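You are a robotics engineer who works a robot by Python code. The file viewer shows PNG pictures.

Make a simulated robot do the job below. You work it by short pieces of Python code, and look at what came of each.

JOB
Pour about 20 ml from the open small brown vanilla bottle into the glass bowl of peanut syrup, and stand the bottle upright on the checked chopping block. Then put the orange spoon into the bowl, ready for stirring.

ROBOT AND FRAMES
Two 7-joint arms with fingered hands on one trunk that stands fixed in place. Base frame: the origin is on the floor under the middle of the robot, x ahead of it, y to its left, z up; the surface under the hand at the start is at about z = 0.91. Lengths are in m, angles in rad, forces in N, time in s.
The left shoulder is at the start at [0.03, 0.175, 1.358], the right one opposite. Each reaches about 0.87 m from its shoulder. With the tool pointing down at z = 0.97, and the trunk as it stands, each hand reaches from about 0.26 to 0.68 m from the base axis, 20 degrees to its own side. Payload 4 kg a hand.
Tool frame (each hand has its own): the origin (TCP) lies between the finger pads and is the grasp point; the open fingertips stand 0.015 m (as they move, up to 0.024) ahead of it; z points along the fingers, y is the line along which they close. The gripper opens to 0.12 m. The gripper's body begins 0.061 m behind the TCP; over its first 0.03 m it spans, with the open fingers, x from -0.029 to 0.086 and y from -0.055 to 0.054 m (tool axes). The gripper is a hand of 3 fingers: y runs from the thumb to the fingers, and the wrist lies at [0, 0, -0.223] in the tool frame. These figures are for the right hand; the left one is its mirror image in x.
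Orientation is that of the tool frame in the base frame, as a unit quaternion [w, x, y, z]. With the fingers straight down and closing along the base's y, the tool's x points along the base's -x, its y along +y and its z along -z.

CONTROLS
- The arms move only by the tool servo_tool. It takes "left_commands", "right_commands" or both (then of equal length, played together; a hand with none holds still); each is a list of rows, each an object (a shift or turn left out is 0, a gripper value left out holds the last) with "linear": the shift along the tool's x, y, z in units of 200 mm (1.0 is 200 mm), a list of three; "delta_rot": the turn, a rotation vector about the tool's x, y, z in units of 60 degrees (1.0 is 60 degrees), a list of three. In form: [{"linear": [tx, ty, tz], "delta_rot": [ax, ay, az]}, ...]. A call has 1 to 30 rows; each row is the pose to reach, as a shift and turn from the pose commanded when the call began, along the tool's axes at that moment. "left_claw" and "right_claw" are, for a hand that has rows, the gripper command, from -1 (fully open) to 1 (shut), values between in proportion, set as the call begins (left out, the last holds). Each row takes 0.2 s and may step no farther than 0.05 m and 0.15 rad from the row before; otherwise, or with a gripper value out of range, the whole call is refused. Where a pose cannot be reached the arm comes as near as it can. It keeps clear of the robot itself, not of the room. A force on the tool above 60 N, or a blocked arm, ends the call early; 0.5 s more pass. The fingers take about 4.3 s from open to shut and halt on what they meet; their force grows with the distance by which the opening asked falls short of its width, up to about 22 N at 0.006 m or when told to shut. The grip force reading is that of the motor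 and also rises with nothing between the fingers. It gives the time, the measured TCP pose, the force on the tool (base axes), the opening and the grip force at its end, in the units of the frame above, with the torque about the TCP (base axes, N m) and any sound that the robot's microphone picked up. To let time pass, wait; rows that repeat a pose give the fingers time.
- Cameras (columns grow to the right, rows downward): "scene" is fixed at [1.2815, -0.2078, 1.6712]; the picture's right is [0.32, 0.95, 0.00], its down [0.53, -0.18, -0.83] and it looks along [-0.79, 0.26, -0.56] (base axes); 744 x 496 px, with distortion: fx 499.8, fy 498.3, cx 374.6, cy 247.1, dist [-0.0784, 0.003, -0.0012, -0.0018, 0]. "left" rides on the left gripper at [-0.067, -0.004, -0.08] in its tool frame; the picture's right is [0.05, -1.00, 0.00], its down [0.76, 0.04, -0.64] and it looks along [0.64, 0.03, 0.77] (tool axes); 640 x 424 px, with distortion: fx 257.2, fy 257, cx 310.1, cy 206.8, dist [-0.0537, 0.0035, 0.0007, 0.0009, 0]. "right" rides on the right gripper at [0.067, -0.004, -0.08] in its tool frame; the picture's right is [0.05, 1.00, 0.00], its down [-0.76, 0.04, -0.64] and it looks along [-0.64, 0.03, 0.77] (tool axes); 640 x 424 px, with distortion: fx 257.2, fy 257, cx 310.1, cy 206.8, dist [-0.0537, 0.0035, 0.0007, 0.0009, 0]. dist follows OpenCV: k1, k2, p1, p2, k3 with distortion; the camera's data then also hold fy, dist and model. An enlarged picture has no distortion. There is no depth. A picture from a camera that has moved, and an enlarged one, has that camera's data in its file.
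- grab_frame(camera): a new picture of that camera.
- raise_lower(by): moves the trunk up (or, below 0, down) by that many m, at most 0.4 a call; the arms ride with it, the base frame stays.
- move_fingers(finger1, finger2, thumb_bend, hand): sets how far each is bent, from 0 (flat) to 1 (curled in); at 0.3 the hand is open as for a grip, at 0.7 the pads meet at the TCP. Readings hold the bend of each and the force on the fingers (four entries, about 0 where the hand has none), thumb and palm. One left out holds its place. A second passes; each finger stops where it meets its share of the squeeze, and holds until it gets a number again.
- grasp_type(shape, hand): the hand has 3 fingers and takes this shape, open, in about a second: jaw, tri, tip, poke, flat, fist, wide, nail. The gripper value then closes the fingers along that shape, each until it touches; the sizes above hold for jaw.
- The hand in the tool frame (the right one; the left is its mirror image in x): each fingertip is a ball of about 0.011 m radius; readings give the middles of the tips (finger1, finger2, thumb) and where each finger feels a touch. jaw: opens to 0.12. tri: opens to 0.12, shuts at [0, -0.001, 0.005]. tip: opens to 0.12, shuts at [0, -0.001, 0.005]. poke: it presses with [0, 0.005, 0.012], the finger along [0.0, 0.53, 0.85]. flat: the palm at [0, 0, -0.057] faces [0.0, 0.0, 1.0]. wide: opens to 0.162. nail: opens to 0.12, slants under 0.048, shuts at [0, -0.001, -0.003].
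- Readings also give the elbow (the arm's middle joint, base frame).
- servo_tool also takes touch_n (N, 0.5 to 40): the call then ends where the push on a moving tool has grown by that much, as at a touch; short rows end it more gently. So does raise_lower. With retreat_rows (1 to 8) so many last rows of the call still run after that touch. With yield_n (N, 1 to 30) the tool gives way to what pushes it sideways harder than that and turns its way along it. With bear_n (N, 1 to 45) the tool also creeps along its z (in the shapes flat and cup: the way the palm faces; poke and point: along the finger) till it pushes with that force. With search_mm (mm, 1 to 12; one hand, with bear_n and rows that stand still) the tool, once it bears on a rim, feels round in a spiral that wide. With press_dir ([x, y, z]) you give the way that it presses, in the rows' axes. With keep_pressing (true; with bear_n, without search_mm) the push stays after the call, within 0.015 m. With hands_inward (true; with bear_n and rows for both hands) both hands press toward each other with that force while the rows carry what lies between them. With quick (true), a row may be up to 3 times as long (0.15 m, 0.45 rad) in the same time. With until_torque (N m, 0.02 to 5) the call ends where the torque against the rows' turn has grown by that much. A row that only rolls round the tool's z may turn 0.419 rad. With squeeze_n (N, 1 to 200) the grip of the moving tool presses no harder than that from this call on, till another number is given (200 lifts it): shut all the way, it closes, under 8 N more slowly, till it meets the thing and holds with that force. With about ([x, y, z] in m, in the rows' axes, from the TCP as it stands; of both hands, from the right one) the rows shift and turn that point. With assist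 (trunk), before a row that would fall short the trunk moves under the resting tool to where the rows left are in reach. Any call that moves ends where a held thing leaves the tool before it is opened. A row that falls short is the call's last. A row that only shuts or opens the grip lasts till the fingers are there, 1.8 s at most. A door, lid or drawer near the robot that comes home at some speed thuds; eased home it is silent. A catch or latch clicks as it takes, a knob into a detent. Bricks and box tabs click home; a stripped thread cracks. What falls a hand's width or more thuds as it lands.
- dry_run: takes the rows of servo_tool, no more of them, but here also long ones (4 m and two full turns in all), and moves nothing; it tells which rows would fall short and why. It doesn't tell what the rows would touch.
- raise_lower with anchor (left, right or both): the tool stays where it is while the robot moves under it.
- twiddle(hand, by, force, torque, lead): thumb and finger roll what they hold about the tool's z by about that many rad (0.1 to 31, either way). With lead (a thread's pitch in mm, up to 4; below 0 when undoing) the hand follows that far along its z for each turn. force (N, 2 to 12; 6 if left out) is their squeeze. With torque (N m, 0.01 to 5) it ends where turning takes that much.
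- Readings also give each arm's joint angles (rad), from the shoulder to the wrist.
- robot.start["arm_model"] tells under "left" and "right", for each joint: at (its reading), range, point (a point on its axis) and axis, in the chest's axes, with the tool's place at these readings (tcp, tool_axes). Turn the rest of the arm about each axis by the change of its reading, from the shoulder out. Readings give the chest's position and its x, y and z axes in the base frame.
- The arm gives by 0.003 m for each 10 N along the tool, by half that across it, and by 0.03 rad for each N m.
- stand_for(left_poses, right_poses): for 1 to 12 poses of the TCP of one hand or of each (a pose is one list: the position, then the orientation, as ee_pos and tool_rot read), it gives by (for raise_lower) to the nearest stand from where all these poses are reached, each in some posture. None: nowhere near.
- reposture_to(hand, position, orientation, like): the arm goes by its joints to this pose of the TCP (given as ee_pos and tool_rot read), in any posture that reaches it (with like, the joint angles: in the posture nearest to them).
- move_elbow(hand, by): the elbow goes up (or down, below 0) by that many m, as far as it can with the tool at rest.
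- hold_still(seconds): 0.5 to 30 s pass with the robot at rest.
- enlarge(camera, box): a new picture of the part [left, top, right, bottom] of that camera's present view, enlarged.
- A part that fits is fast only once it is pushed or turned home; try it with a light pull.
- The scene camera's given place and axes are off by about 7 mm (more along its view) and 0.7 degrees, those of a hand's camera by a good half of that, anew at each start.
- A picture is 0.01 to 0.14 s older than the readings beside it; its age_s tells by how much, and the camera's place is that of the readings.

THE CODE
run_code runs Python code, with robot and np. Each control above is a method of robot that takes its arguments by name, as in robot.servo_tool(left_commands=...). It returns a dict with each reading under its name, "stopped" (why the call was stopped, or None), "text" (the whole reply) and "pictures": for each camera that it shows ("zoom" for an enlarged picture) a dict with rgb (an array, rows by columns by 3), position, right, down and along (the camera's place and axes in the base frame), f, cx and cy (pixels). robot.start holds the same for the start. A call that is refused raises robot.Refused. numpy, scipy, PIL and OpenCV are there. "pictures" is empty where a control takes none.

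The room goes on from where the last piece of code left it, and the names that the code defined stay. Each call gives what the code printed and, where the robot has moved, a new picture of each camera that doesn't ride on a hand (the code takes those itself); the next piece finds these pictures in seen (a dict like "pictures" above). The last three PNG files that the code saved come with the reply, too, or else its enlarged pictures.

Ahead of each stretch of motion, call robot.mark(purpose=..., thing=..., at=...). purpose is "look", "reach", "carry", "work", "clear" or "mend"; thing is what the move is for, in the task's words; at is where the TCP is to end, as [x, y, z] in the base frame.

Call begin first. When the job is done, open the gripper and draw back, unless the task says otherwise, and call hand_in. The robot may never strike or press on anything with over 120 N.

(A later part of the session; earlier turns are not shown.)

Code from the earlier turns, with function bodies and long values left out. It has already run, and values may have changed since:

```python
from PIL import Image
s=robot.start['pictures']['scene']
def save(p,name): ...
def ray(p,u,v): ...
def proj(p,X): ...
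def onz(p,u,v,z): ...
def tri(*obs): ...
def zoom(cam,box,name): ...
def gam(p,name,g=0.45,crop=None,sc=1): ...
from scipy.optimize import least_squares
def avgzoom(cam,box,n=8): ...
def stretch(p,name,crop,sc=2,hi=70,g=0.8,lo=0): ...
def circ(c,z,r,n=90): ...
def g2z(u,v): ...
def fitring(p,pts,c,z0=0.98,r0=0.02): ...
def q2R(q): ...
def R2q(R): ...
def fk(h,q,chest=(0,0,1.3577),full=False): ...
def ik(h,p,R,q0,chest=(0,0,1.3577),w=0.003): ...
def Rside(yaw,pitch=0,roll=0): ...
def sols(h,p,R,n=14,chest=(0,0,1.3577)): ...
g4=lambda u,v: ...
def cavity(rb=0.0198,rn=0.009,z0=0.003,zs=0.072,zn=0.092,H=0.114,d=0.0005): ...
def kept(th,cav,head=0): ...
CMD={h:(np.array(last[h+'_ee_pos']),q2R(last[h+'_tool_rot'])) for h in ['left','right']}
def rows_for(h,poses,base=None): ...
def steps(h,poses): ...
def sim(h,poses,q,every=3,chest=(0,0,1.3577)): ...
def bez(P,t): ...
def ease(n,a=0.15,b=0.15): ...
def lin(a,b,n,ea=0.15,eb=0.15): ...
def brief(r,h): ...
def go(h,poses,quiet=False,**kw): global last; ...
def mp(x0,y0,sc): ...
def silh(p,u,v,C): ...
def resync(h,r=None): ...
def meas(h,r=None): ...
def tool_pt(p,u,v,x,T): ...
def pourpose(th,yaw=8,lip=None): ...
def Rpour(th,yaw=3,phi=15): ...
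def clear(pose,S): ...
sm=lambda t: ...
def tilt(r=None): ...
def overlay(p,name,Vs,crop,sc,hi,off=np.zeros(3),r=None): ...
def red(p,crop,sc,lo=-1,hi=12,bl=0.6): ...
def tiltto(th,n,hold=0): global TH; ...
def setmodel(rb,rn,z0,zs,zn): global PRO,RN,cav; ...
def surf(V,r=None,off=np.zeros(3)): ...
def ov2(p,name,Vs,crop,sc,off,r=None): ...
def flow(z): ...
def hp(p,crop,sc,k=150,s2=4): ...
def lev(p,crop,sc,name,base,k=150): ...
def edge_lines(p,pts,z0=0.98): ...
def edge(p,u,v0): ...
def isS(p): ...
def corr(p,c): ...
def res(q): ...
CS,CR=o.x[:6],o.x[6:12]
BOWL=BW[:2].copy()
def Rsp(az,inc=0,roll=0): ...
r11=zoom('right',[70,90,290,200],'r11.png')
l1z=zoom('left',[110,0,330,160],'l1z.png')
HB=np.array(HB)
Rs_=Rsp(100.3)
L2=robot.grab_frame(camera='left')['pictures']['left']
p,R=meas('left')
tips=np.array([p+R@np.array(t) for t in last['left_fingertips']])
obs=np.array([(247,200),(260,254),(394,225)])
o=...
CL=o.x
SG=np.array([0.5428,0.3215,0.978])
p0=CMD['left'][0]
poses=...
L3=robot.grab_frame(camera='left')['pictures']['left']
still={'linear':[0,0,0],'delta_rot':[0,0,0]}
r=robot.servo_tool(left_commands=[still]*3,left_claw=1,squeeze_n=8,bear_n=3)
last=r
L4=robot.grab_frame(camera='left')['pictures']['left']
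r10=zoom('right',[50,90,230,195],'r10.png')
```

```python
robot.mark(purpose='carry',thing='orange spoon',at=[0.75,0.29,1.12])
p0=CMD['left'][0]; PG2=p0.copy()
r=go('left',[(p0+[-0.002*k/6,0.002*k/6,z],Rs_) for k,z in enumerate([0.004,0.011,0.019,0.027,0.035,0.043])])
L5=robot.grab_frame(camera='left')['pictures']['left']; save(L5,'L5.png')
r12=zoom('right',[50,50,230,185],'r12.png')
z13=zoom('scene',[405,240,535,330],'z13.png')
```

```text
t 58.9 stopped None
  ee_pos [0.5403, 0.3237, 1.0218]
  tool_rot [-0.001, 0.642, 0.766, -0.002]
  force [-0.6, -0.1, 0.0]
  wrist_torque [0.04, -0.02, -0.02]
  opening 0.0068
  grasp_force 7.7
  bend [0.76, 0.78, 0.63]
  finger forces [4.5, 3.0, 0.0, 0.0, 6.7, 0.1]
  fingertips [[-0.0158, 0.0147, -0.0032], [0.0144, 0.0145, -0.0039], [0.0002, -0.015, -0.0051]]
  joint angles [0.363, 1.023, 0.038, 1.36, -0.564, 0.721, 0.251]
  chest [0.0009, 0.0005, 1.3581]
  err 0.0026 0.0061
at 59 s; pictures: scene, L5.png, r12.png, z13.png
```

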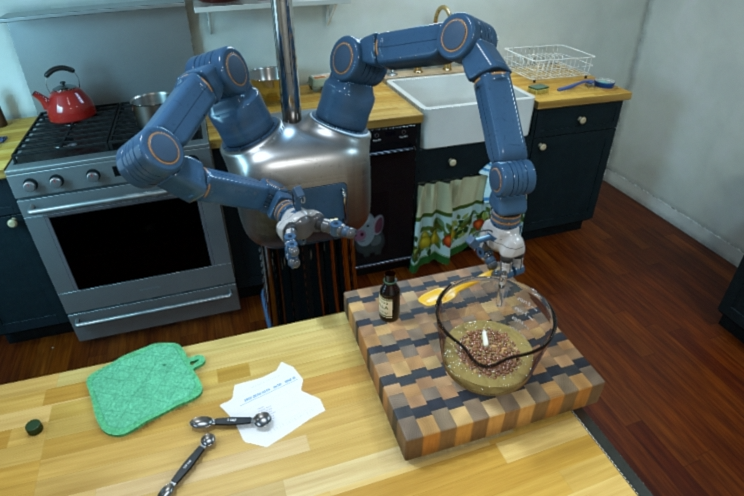

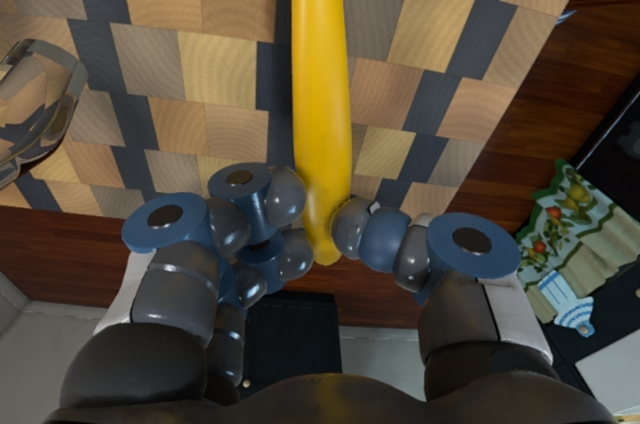

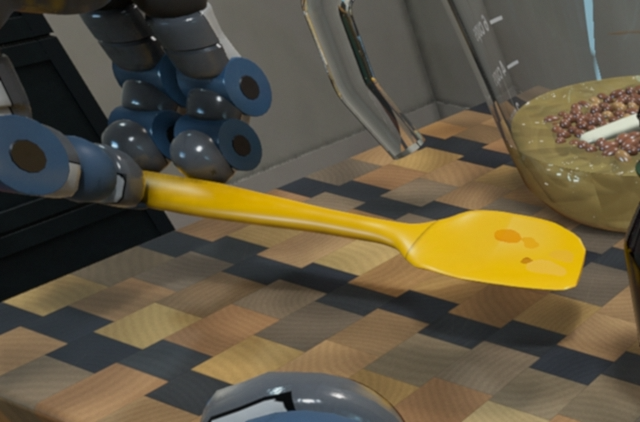

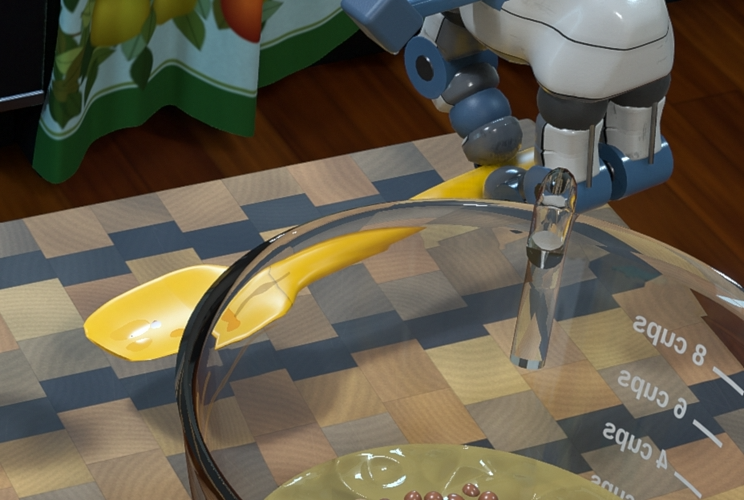

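```python
p,R=meas('left'); cz,cr_=corr(z13,CS),corr(r12,CR)
for nm,a,b in [('spot',(156,324),(526,260)),('corner near',(84,327),(576,287)),('corner far',(130,360),(583,243))]:
    X,e=tri((cz,*a),(cr_,*b)); print(nm,X,e,R.T@(X-p))
z14=zoom('scene',[405,240,535,330],'z14.png')
print(np.abs(z14['rgb'].astype(float)-z13['rgb']).max())
```

```text
spot [0.5658 0.1575 1.0072] [0.0006, 0.0006] [-0.1681 -0.0039  0.0148]
corner near [0.5587 0.1301 1.0061] [0.002, 0.002] [-0.1938 -0.0157  0.016 ]
corner far [0.5833 0.1398 1.0099] [0.0007, 0.0007] [-0.1886  0.0102  0.0121]
5.0
at 59 s; pictures: z14.png
```

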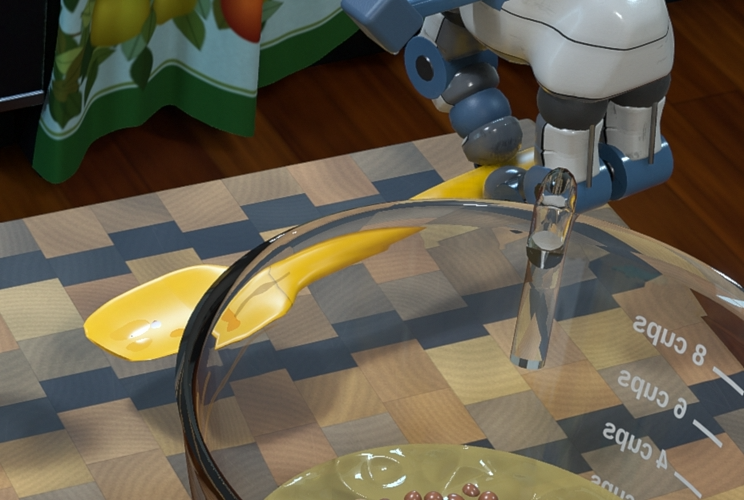

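```python
TIP=np.array([-0.195,-0.003,0.014])
HL=[([0,-0.03,-0.005],0.012),([0,-0.025,0.007],0.005),([0,-0.042,-0.017],0.013)]+[([x,-0.053,-0.033],0.013) for x in(-0.007,0.007)]+[([x,y,z],0.013) for x in(-0.018,0.018) for y,z in[(0.015,-0.003),(0.028,-0.003),(0.04,-0.012),(0.05,-0.03)]]+[([x,y,z],0.013) for x in(-0.019,0.019) for y in(-0.043,0,0.043) for z in(-0.07,-0.09)]+[([0,0,-0.14],0.035),([0,0,-0.22],0.05),([-0.072,-0.004,-0.083],0.022)]
SH=[([x,-0.003*x/-0.195,0.005+0.007*x/-0.195],0.005) for x in np.arange(-0.12,0.036,0.004)]
SHD=[([x,y,0.013],0.006) for x in(-0.13,-0.15,-0.17) for y in(-0.022,0.016)]+[([-0.19,y,0.014],0.006) for y in(-0.014,0.008)]
def place(az,inc,roll,rad,z=0.980):
    R=Rsp(az,inc,roll); tip=np.r_[BOWL+rad*np.array([np.cos(np.radians(az)),np.sin(np.radians(az))]),z]; return tip-R@TIP,R
for az,roll in [(72,22),(65,20),(58,18)]:
    for rad,inc in [(-0.035,46),(-0.02,47),(-0.02,49),(-0.01,49),(-0.01,51),(0,52)]:
        P=place(az,inc,roll,rad); q,e=ik('left',*P,np.array([-0.07,1.36,-0.27,0.83,-1.3,0.6,0.4]))
        print(az,roll,rad,inc,P[0],'handle gap',round(clear(P,SH),4),'hand',round(clear(P,HL),4),'elbow',q[3].round(2),round(e,4))
```

```text
72 22 -0.035 46 [0.7619 0.2817 1.1301] handle gap 0.0136 hand 0.008 elbow 0.85 0.0
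72 22 -0.02 47 [0.7657 0.2935 1.1322] handle gap 0.0053 hand 0.0114 elbow 0.82 0.0
72 22 -0.02 49 [0.764  0.2884 1.1364] handle gap 0.0113 hand 0.0152 elbow 0.85 0.0
72 22 -0.01 49 [0.7671 0.2979 1.1364] handle gap 0.0036 hand 0.0122 elbow 0.82 0.0
72 22 -0.01 51 [0.7654 0.2926 1.1404] handle gap 0.0093 hand 0.0175 elbow 0.85 0.0
72 22 0 52 [0.7676 0.2994 1.1423] handle gap 0.0041 hand 0.0162 elbow 0.83 0.0
65 20 -0.035 46 [0.7727 0.2777 1.1301] handle gap 0.0136 hand 0.0088 elbow 0.82 0.0
65 20 -0.02 47 [0.7779 0.2889 1.1323] handle gap 0.0054 hand 0.011 elbow 0.77 0.0
65 20 -0.02 49 [0.7756 0.284  1.1365] handle gap 0.0113 hand 0.0158 elbow 0.82 0.0
65 20 -0.01 49 [0.7798 0.2931 1.1365] handle gap 0.0036 hand 0.0118 elbow 0.77 0.0
65 20 -0.01 51 [0.7775 0.2881 1.1405] handle gap 0.0093 hand 0.0171 elbow 0.82 0.0
65 20 0 52 [0.7805 0.2946 1.1424] handle gap 0.0041 hand 0.0158 elbow 0.79 0.0
58 18 -0.035 46 [0.7829 0.2724 1.1302] handle gap 0.0136 hand 0.0097 elbow 0.78 0.0001
58 18 -0.02 47 [0.7894 0.2828 1.1323] handle gap 0.0054 hand 0.0105 elbow 0.72 0.0001
58 18 -0.02 49 [0.7865 0.2783 1.1365] handle gap 0.0113 hand 0.0164 elbow 0.78 0.0
58 18 -0.01 49 [0.7918 0.2868 1.1365] handle gap 0.0036 hand 0.0114 elbow 0.72 0.0001
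58 18 -0.01 51 [0.7889 0.2821 1.1405] handle gap 0.0093 hand 0.0167 elbow 0.78 0.0
58 18 0 52 [0.7927 0.2882 1.1424] handle gap 0.0041 hand 0.0155 elbow 0.75 0.0
at 59 s; pictures: none, as the robot has not moved
```

```python
PE,RE=place(72,48,22,-0.02); PA=PE+[0.002,0.005,0.047]
p0=CMD['left'][0]; N=26; ts=ease(N,0.15,0.3)
car2=[]
for t in ts:
    k=sm((t-0.45)/0.55); ka=sm((t-0.2)/0.7)
    car2.append((bez([p0,p0+[-0.012,0.012,0.14],[0.56,0.35,1.23],[0.765,0.33,1.23],PA],t),Rsp(100.3+(72-100.3)*ka,48*k,22*ka)))
HBd=np.concatenate([np.linspace(a,b,8) for a,b in zip(HB,HB[1:])]); BT=np.linspace([0.549,0.071,0.97],[0.549,0.071,1.07],20)
def cl(pose,S,O,r0):
    p,R=pose; return min(np.linalg.norm(O-(p+R@np.array(c)),axis=1).min()-r-r0 for c,r in S)
T=np.array([[*(P[0]),*(P[0]+P[1]@TIP),clear(P,SH+SHD),clear(P,HL),cl(P,HL+SH+SHD,HBd,0.004),cl(P,SHD,BT,0.022)] for P in car2]); print(T.round(3)); st=steps('left',car2); print(st)
d=robot.dry_run(left_commands=rows_for('left',car2+[(PE,RE)]))['text']; print(d)
if d.startswith('every row') and T[:,6].min()>0.015 and T[:,8].min()>0.008 and st[1]<0.149:
    robot.mark(purpose='carry',thing='orange spoon',at=PE.tolist())
    r=go('left',car2)
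    L6=robot.grab_frame(camera='left')['pictures']['left']; save(L6,'L6.png')
    r13=zoom('right',[125,0,335,130],'r13.png')
    z15=zoom('scene',[425,235,575,400],'z15.png')
```

```text
[[0.538 0.325 1.027 0.57  0.132 1.013 0.095 0.072 0.017 0.037]
 [0.537 0.326 1.037 0.569 0.133 1.023 0.086 0.074 0.019 0.038]
 [0.536 0.327 1.054 0.568 0.135 1.04  0.074 0.077 0.023 0.039]
 [0.537 0.329 1.075 0.568 0.137 1.061 0.059 0.076 0.03  0.041]
 [0.539 0.331 1.098 0.571 0.139 1.084 0.046 0.079 0.04  0.045]
 [0.543 0.333 1.118 0.575 0.141 1.104 0.039 0.084 0.051 0.054]
 [0.549 0.335 1.136 0.58  0.142 1.122 0.039 0.087 0.06  0.065]
 [0.558 0.336 1.152 0.585 0.143 1.138 0.044 0.091 0.068 0.076]
 [0.569 0.337 1.167 0.59  0.143 1.152 0.052 0.094 0.075 0.088]
 [0.582 0.338 1.179 0.596 0.143 1.164 0.06  0.096 0.078 0.098]
 [0.597 0.337 1.189 0.603 0.142 1.175 0.068 0.098 0.081 0.107]
 [0.614 0.337 1.197 0.61  0.142 1.179 0.073 0.099 0.083 0.113]
 [0.632 0.335 1.203 0.619 0.142 1.175 0.068 0.1   0.084 0.114]
 [0.651 0.333 1.208 0.629 0.144 1.165 0.056 0.1   0.082 0.113]
 [0.671 0.331 1.211 0.641 0.148 1.149 0.038 0.098 0.072 0.113]
 [0.69  0.328 1.212 0.654 0.154 1.13  0.018 0.095 0.056 0.116]
 [0.709 0.324 1.211 0.669 0.161 1.11  0.013 0.091 0.044 0.126]
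 [0.727 0.32  1.208 0.685 0.17  1.09  0.03  0.087 0.039 0.14 ]
 [0.741 0.315 1.204 0.701 0.177 1.072 0.038 0.081 0.044 0.156]
 [0.752 0.31  1.2   0.713 0.182 1.057 0.043 0.075 0.053 0.17 ]
 [0.759 0.306 1.195 0.722 0.184 1.046 0.04  0.07  0.061 0.178]
 [0.764 0.303 1.19  0.728 0.185 1.039 0.037 0.065 0.067 0.183]
 [0.766 0.3   1.187 0.731 0.184 1.033 0.036 0.061 0.071 0.185]
 [0.767 0.298 1.184 0.732 0.183 1.03  0.035 0.058 0.074 0.185]
 [0.767 0.296 1.182 0.732 0.181 1.028 0.034 0.057 0.075 0.184]
 [0.767 0.296 1.181 0.732 0.181 1.027 0.034 0.056 0.075 0.184]]
(np.float64(0.022549702469743534), 0.12765272817820109)
every row is in reach
left fingertips at the last pose, as now bent (base frame): [[0.773, 0.27, 1.126], [0.778, 0.29, 1.149], [0.751, 0.296, 1.131]]
at 59 s; pictures: scene
```

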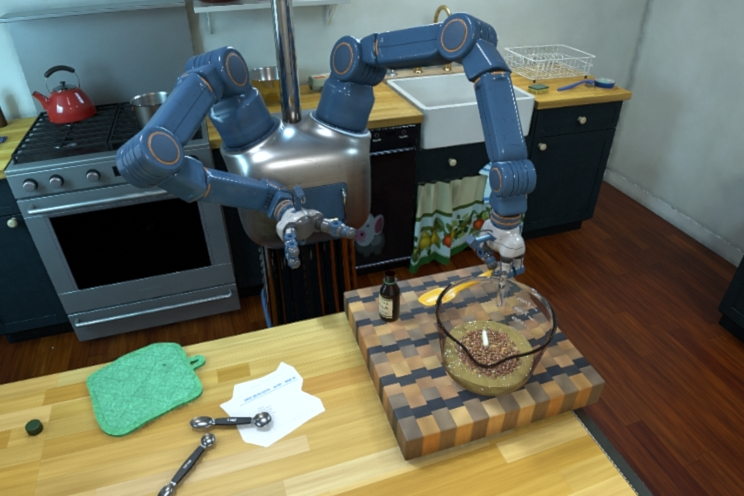

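```python
N=28; ts=ease(N,0.12,0.45); us=(np.arange(N)+1)/N
ks=np.r_[np.zeros(12),ease(16,0.35,0.3)]
car2=[(bez([p0,p0+[-0.012,0.012,0.14],[0.56,0.35,1.23],[0.765,0.33,1.23],PA],t),Rsp(100.3+(72-100.3)*k,48*k,22*sm((t-0.2)/0.7))) for t,k in zip(ts,ks)]
T=np.array([[*(P[0]),*(P[0]+P[1]@TIP),clear(P,SH+SHD),clear(P,HL),cl(P,HL+SH+SHD,HBd,0.004),cl(P,SHD,BT,0.022)] for P in car2]); print(T[8:].round(3)); st=steps('left',car2); print(st)
sim('left',car2,last['left_joint angles'],3)
d=robot.dry_run(left_commands=rows_for('left',car2+[(PE,RE)]))['text']; print(d)
if d.startswith('every row') and T[:,6].min()>0.02 and T[:,8].min()>0.008 and st[1]<0.149:
    robot.mark(purpose='carry',thing='orange spoon',at=PE.tolist())
    r=go('left',car2)
    L6=robot.grab_frame(camera='left')['pictures']['left']; save(L6,'L6.png')
    r13=zoom('right',[125,0,335,130],'r13.png')
    z15=zoom('scene',[425,235,575,400],'z15.png')
```

```text
[[0.573 0.337 1.171 0.606 0.145 1.157 0.05  0.095 0.073 0.096]
 [0.587 0.338 1.182 0.62  0.145 1.168 0.059 0.097 0.075 0.11 ]
 [0.603 0.337 1.192 0.636 0.145 1.178 0.067 0.099 0.079 0.123]
 [0.62  0.336 1.199 0.654 0.144 1.185 0.072 0.101 0.084 0.138]
 [0.639 0.335 1.205 0.673 0.143 1.19  0.076 0.102 0.091 0.151]
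 [0.658 0.333 1.209 0.69  0.141 1.189 0.079 0.102 0.096 0.161]
 [0.678 0.33  1.211 0.706 0.138 1.185 0.077 0.101 0.1   0.169]
 [0.697 0.326 1.211 0.721 0.136 1.176 0.072 0.096 0.101 0.175]
 [0.714 0.323 1.21  0.731 0.134 1.163 0.062 0.091 0.1   0.177]
 [0.728 0.319 1.208 0.737 0.134 1.146 0.051 0.087 0.097 0.176]
 [0.74  0.315 1.205 0.74  0.135 1.129 0.043 0.083 0.094 0.174]
 [0.749 0.312 1.201 0.742 0.138 1.112 0.037 0.079 0.091 0.173]
 [0.756 0.308 1.197 0.741 0.143 1.095 0.038 0.076 0.087 0.172]
 [0.761 0.305 1.194 0.74  0.149 1.078 0.046 0.072 0.083 0.173]
 [0.764 0.302 1.19  0.737 0.156 1.063 0.049 0.068 0.079 0.175]
 [0.765 0.3   1.187 0.735 0.165 1.05  0.044 0.064 0.077 0.177]
 [0.766 0.298 1.185 0.734 0.172 1.039 0.039 0.061 0.075 0.18 ]
 [0.767 0.297 1.183 0.733 0.177 1.032 0.037 0.058 0.075 0.182]
 [0.767 0.296 1.182 0.732 0.18  1.028 0.035 0.057 0.075 0.184]
 [0.767 0.296 1.181 0.732 0.181 1.027 0.034 0.056 0.075 0.184]]
(np.float64(0.02408064266530625), 0.09248922230999351)
2 [0.536 0.328 1.058] [ 0.  0. -1.] [ 0.35  0.94  0.05  1.41 -0.55  0.76  0.25] 0.0 [0.3  0.33 1.48]
5 [0.545 0.334 1.124] [ 0.  0. -1.] [ 0.34  0.83  0.08  1.38 -0.52  0.89  0.21] 0.0 [0.28 0.32 1.51]
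8 [0.573 0.337 1.171] [ 0.05  0.01 -1.  ] [ 0.32  0.8   0.1   1.28 -0.5   0.97  0.19] 0.0 [0.28 0.32 1.52]
11 [0.62  0.336 1.199] [ 0.16  0.03 -0.99] [ 0.28  0.84  0.12  1.13 -0.51  0.98  0.18] 0.0 [0.29 0.31 1.52]
14 [0.678 0.33  1.211] [ 0.27  0.1  -0.96] [ 0.21  0.96  0.1   0.91 -0.56  0.98  0.16] 0.0 [0.32 0.29 1.49]
17 [0.728 0.319 1.208] [ 0.35  0.24 -0.91] [ 0.12  1.14  0.04  0.64 -0.68  0.99  0.08] 0.0 [0.34 0.25 1.45]
20 [0.756 0.308 1.197] [ 0.42  0.39 -0.82] [ 0.04  1.25 -0.06  0.55 -0.81  0.93  0.04] 0.0 [0.36 0.21 1.42]
23 [0.765 0.3   1.187] [ 0.51  0.5  -0.7 ] [-0.05  1.24 -0.22  0.73 -1.    0.76  0.16] 0.0 [0.36 0.19 1.43]
26 [0.767 0.296 1.182] [ 0.57  0.54 -0.63] [-0.11  1.24 -0.34  0.85 -1.13  0.66  0.3 ] 0.0 [0.35 0.18 1.44]
27 [0.767 0.296 1.181] [ 0.57  0.54 -0.62] [-0.12  1.24 -0.35  0.86 -1.14  0.65  0.31] 0.0 [0.35 0.18 1.44]
every row is in reach
left fingertips at the last pose, as now bent (base frame): [[0.773, 0.27, 1.126], [0.778, 0.29, 1.149], [0.751, 0.296, 1.131]]
t 64.7 stopped None
  ee_pos [0.7676, 0.2958, 1.1795]
  tool_rot [-0.093, 0.772, 0.463, 0.425]
  force [-1.2, 0.1, -0.6]
  wrist_torque [-0.01, 0.03, 0.02]
  opening 0.0057
  grasp_force 8.2
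  bend [0.77, 0.77, 0.63]
  finger forces [4.2, 2.4, 0.1, 0.0, 6.4, 0.0]
  fingertips [[-0.016, 0.0144, -0.0035], [0.0146, 0.0133, -0.0036], [-0.0001, -0.0155, -0.004]]
  joint angles [-0.108, 1.241, -0.335, 0.86, -1.162, 0.651, 0.323]
  chest [0.0001, 0.0001, 1.3572]
  err 0.002 0.0035
at 65 s; pictures: scene, L6.png, r13.png, z15.png
```

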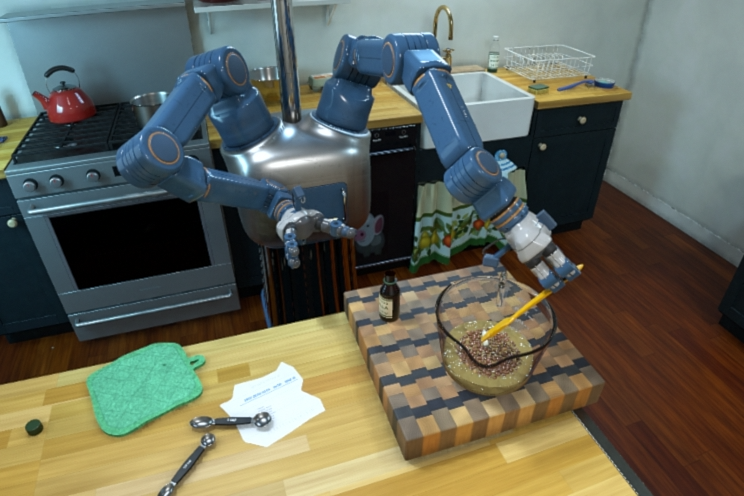

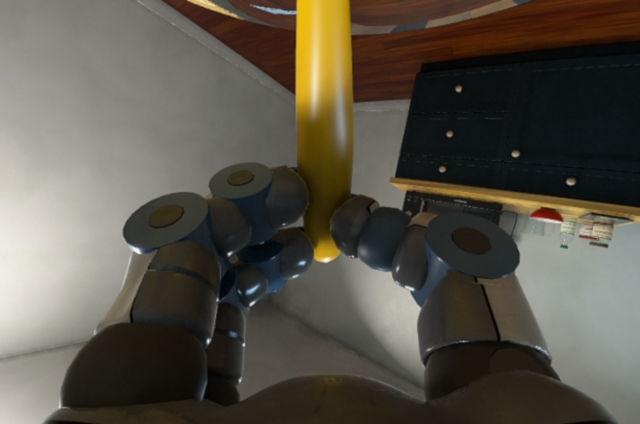

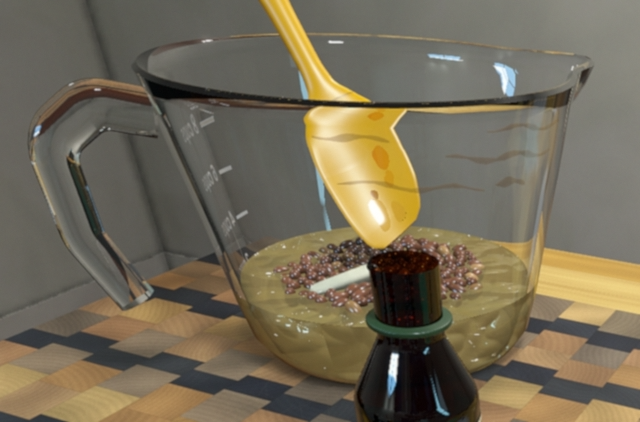

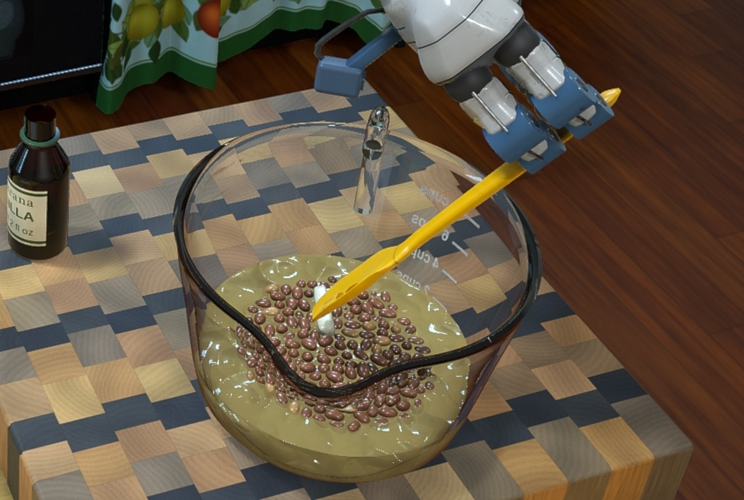

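```python
p,R=meas('left'); cz,cr_=corr(z15,CS),corr(r13,CR)
for nm,a,b in [('low corner',(313,320),(378,248)),('neck',(400,253),(325,90))]:
    X,e=tri((cz,*a),(cr_,*b)); print(nm,X,e,R.T@(X-p))
print(proj(cz,[p+R@TIP,p+R@[0.037,0,0.004]]),proj(cr_,[p+R@TIP]))
z16=zoom('scene',[465,295,535,350],'z16.png'); r14=zoom('right',[205,10,285,85],'r14.png')
```

```text
low corner [0.7223 0.1886 1.0216] [0.0016, 0.0016] [-0.1949 -0.0161  0.0147]
neck [0.7451 0.2241 1.0859] [0.0016, 0.0016] [-0.1198 -0.0016  0.0068]
[[312.2764 327.539 ]
 [625.4464  85.3525]] [[401.025  240.2316]]
at 65 s; pictures: z16.png, r14.png
```

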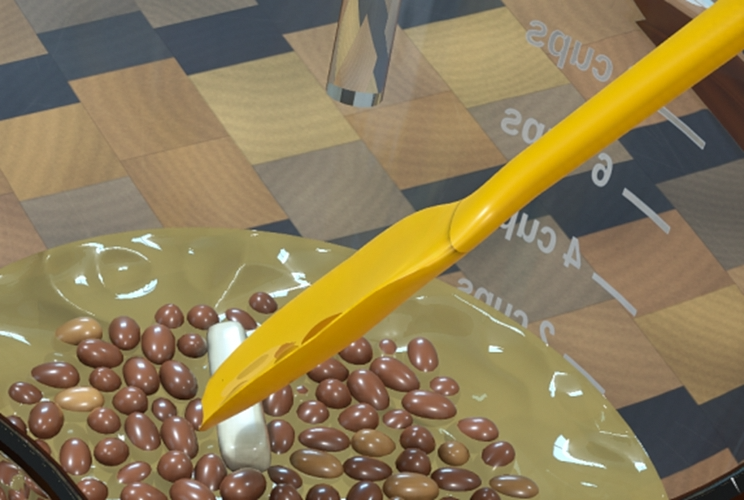

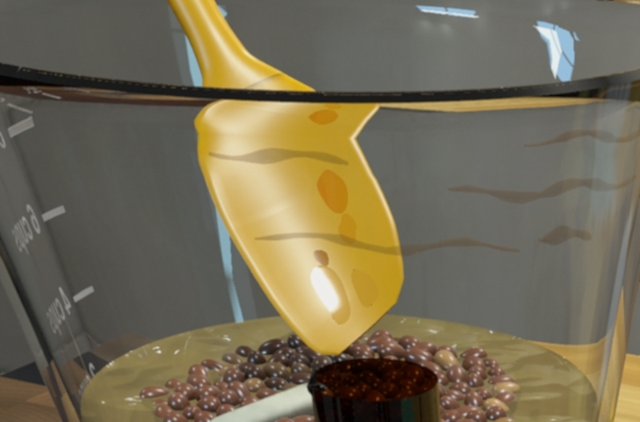

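```python
p0=CMD['left'][0]; PE2=PE+[0,0,0.002]
r=go('left',[(p0+(PE2-p0)*t,RE) for t in ease(12,0.1,0.35)],touch_n=2.5)
L7=robot.grab_frame(camera='left')['pictures']['left']; save(L7,'L7.png')
r13=zoom('right',[125,0,335,130],'r13.png')
z15=zoom('scene',[435,245,595,400],'z15.png')
```

```text
t 67.3 stopped None
  ee_pos [0.7673, 0.2893, 1.1344]
  tool_rot [-0.093, 0.772, 0.464, 0.425]
  force [0.6, 0.3, -0.9]
  wrist_torque [0.01, -0.03, 0.0]
  opening 0.0057
  grasp_force 8.5
  bend [0.77, 0.77, 0.63]
  finger forces [4.4, 2.5, 0.1, 0.0, 6.3, 0.0]
  fingertips [[-0.016, 0.0144, -0.0035], [0.0146, 0.0133, -0.0036], [-0.0001, -0.0155, -0.004]]
  joint angles [-0.103, 1.333, -0.37, 0.829, -1.182, 0.621, 0.403]
  chest [0.0002, 0.0, 1.3572]
  err 0.0035 0.0024
at 68 s; pictures: scene, L7.png, r13.png, z15.png
```

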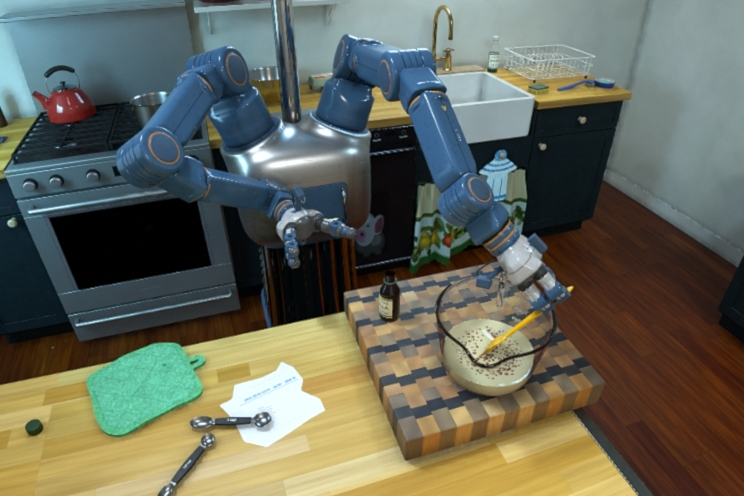

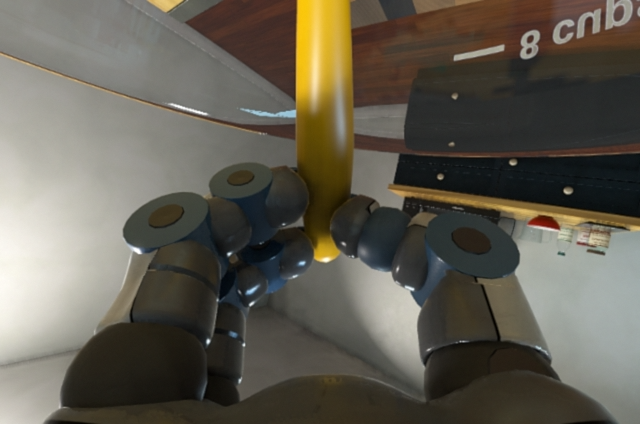

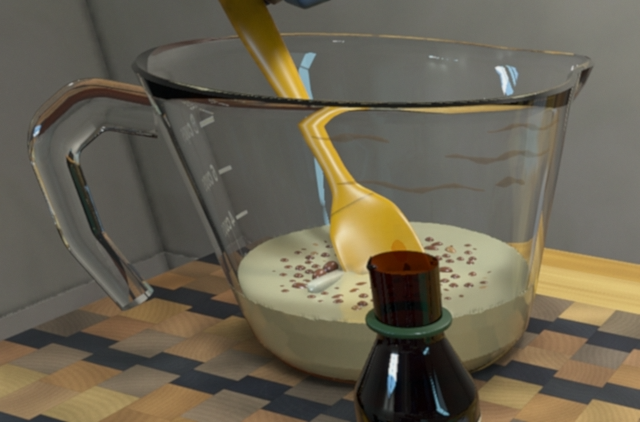

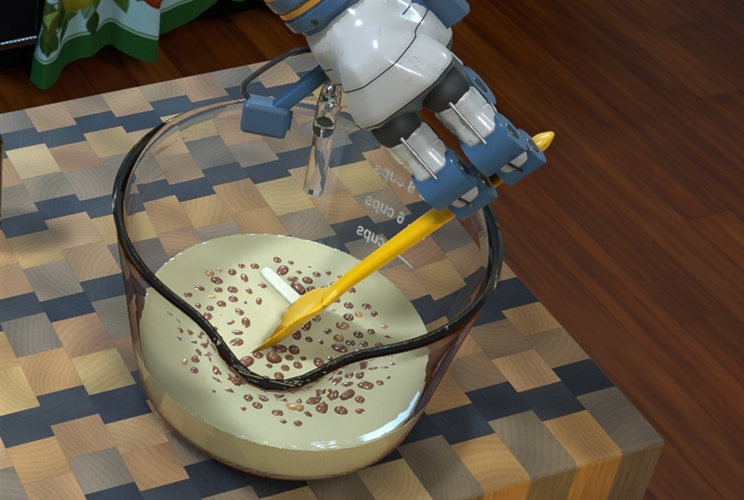

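```python
p0=CMD['left'][0]; PE3=p0+[0.0003,0.002,-0.005]
r=go('left',[(p0+(PE3-p0)*t,RE) for t in (0.4,0.75,1.0)],touch_n=2.0)
L8=robot.grab_frame(camera='left')['pictures']['left']
PF=np.array([0.55,0.34,1.27])
robot.mark(purpose='clear',thing='orange spoon',at=PF.tolist())
r=go('left',[CMD['left']]*2,left_claw=0.35)
L9=robot.grab_frame(camera='left')['pictures']['left']; Image.fromarray(np.concatenate([L8['rgb'],L9['rgb']],0)).save('L9.png')
r13=zoom('right',[125,0,335,130],'r13.png')
z15=zoom('scene',[435,245,595,400],'z15.png')
```

```text
t 72.4 stopped None
  ee_pos [0.7665, 0.29, 1.1292]
  tool_rot [-0.093, 0.772, 0.463, 0.425]
  force [-0.3, 0.0, -0.2]
  wrist_torque [0.0, 0.01, 0.01]
  opening 0.0062
  grasp_force 8.0
  bend [0.77, 0.77, 0.63]
  finger forces [5.5, 1.6, 0.1, 0.0, 6.9, 0.0]
  fingertips [[-0.0153, 0.015, -0.0037], [0.0146, 0.0133, -0.0036], [0.0001, -0.014, -0.0047]]
  joint angles [-0.094, 1.347, -0.372, 0.817, -1.182, 0.616, 0.405]
  chest [0.0002, 0.0001, 1.3572]
  err 0.0039 0.0035
t 74.3 stopped None
  ee_pos [0.7662, 0.2901, 1.1289]
  tool_rot [-0.093, 0.772, 0.464, 0.425]
  force [-0.7, -0.1, 0.9]
  wrist_torque [-0.02, 0.01, 0.04]
  opening 0.0375
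  grasp_force 0.1
  bend [0.61, 0.61, 0.5]
  finger forces [0.1, 0.0, 0.0, 0.0, 0.1, 0.0]
  fingertips [[-0.0149, 0.0304, -0.0027], [0.0153, 0.0303, -0.0034], [-0.0002, -0.0309, -0.004]]
  joint angles [-0.094, 1.346, -0.372, 0.82, -1.183, 0.614, 0.408]
  chest [0.0002, 0.0001, 1.3572]
  err 0.0039 0.0024
at 74 s; pictures: scene, L9.png, r13.png, z15.png
```

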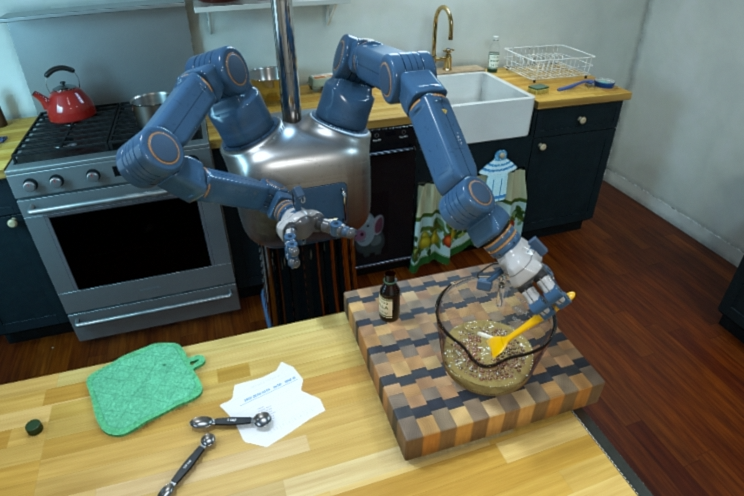

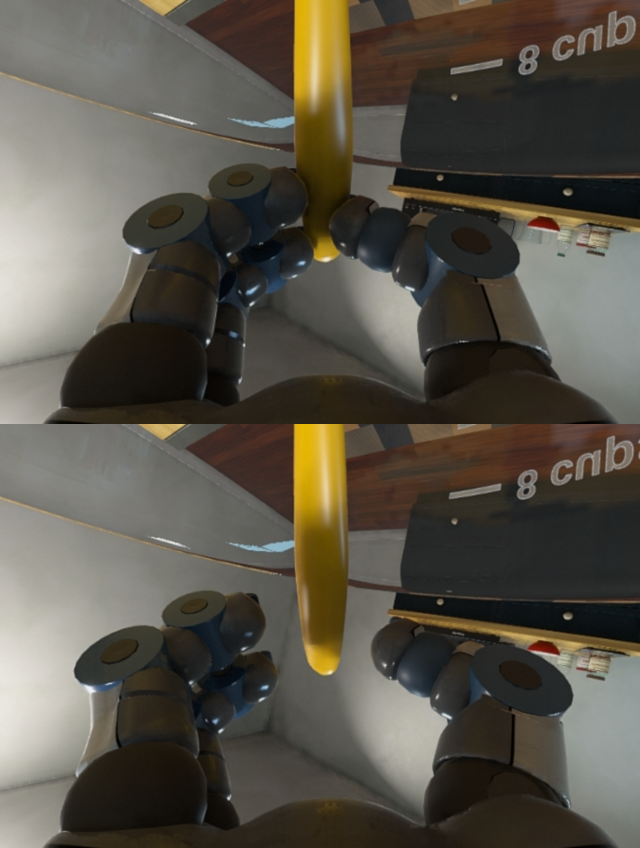

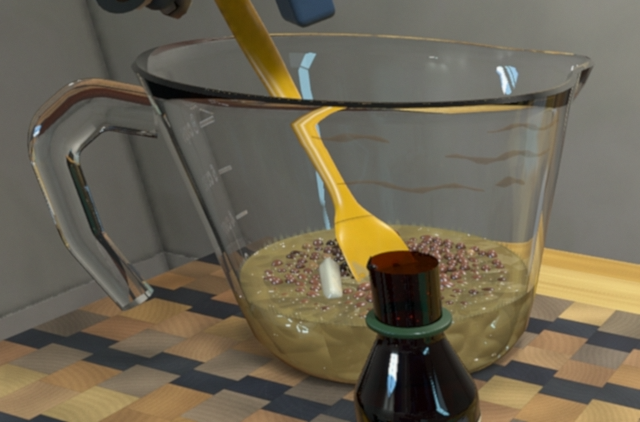

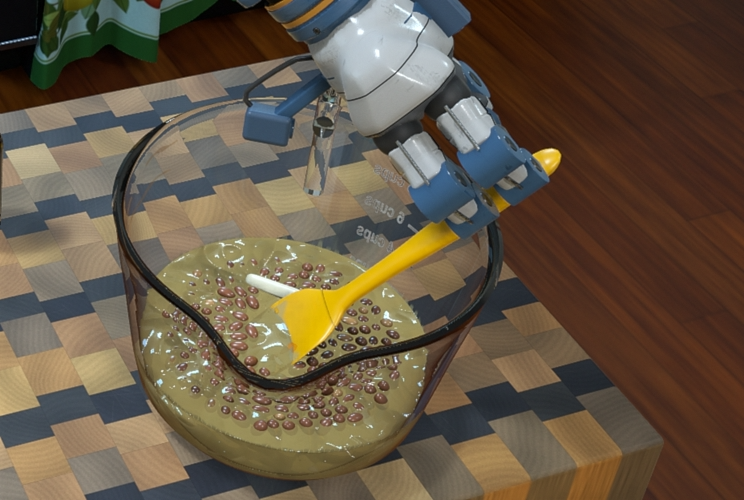

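```python
p0=CMD['left'][0]; ts=ease(15,0.25,0.3)
out=[(bez([p0,p0-0.07*RE[:,2]+[0,0,0.025],[0.66,0.28,1.27],PF],t),Rsp(72,48-30*sm((t-0.15)/0.85),22)) for t in ts]
st=steps('left',out); c=[round(clear(P,HL),3) for P in out]; print(st,c)
d=robot.dry_run(left_commands=rows_for('left',out))['text']; print(d)
assert d.startswith('every row') and min(c)>0.005
r=go('left',out,left_claw=-1)
r13=zoom('right',[125,0,335,200],'r13.png')
z15=zoom('scene',[335,245,615,470],'z15.png')
sE=robot.grab_frame(camera='scene')['pictures']['scene']
Image.fromarray(np.clip(np.abs(sE['rgb'].astype(float)-s['rgb'])*3,0,255).astype(np.uint8)).save('diff.png')
```

```text
(np.float64(0.029003100622714006), 0.0838471420719011) [np.float64(0.014), np.float64(0.02), np.float64(0.032), np.float64(0.049), np.float64(0.065), np.float64(0.084), np.float64(0.1), np.float64(0.115), np.float64(0.128), np.float64(0.143), np.float64(0.158), np.float64(0.171), np.float64(0.18), np.float64(0.186), np.float64(0.188)]
every row is in reach
left fingertips at the last pose, as now bent (base frame): [[0.571, 0.314, 1.277], [0.58, 0.341, 1.286], [0.524, 0.352, 1.261]]
t 77.8 stopped None
  ee_pos [0.5508, 0.34, 1.2667]
  tool_rot [0.059, 0.803, 0.544, 0.233]
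  force [0.8, 0.5, -0.4]
  wrist_torque [0.0, -0.03, 0.01]
  opening 0.1187
  grasp_force 0.0
  bend [0.3, 0.3, 0.31]
  finger forces [0.0, 0.1, 0.0, 0.0, 0.0, 0.1]
  fingertips [[-0.0151, 0.0705, 0.0049], [0.0142, 0.0709, 0.0051], [-0.0001, -0.072, 0.0033]]
  joint angles [0.131, 0.393, -0.087, 1.805, -0.775, 0.48, -0.049]
  chest [0.0001, 0.0001, 1.3572]
  err 0.0034 0.0085
at 78 s; pictures: scene, r13.png, z15.png, diff.png
```

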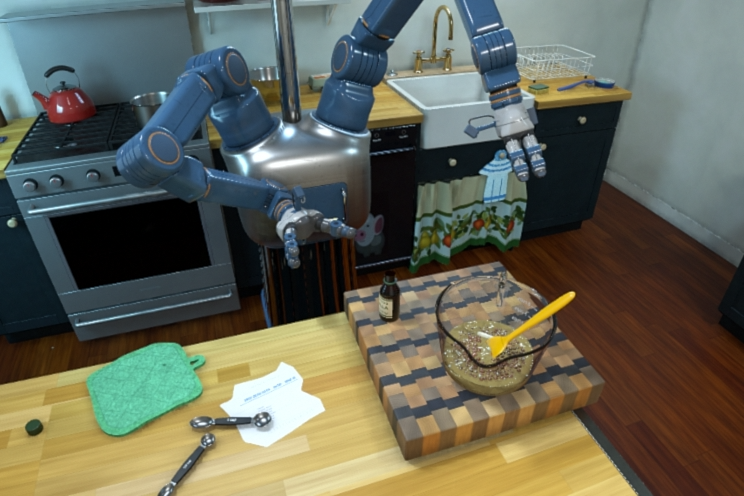

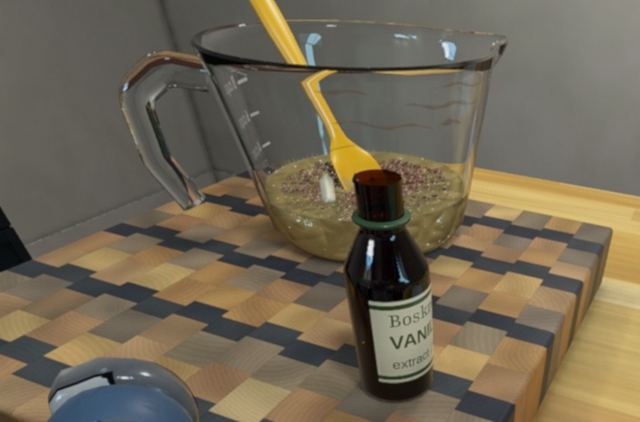

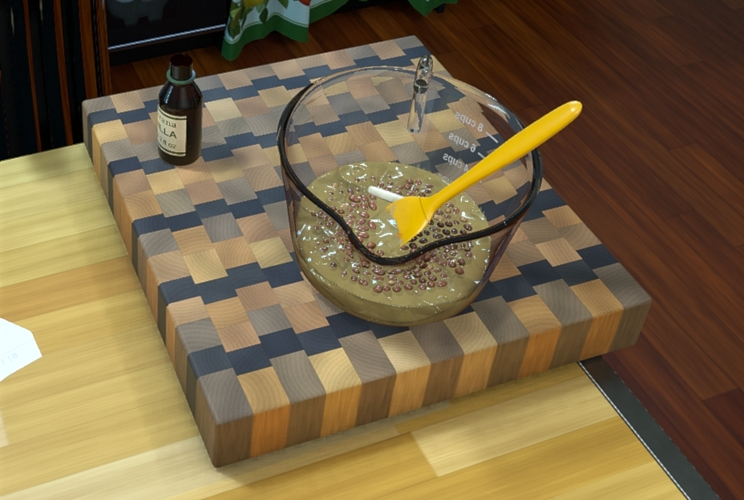

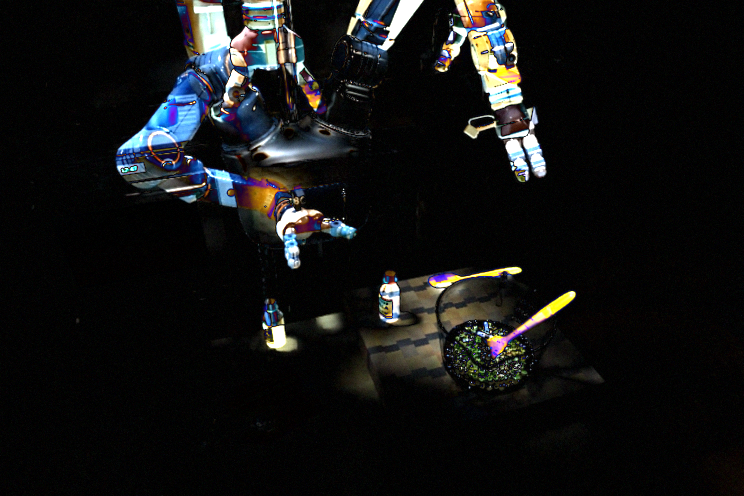

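Request:
hand_in()

```text
Handed in.
```

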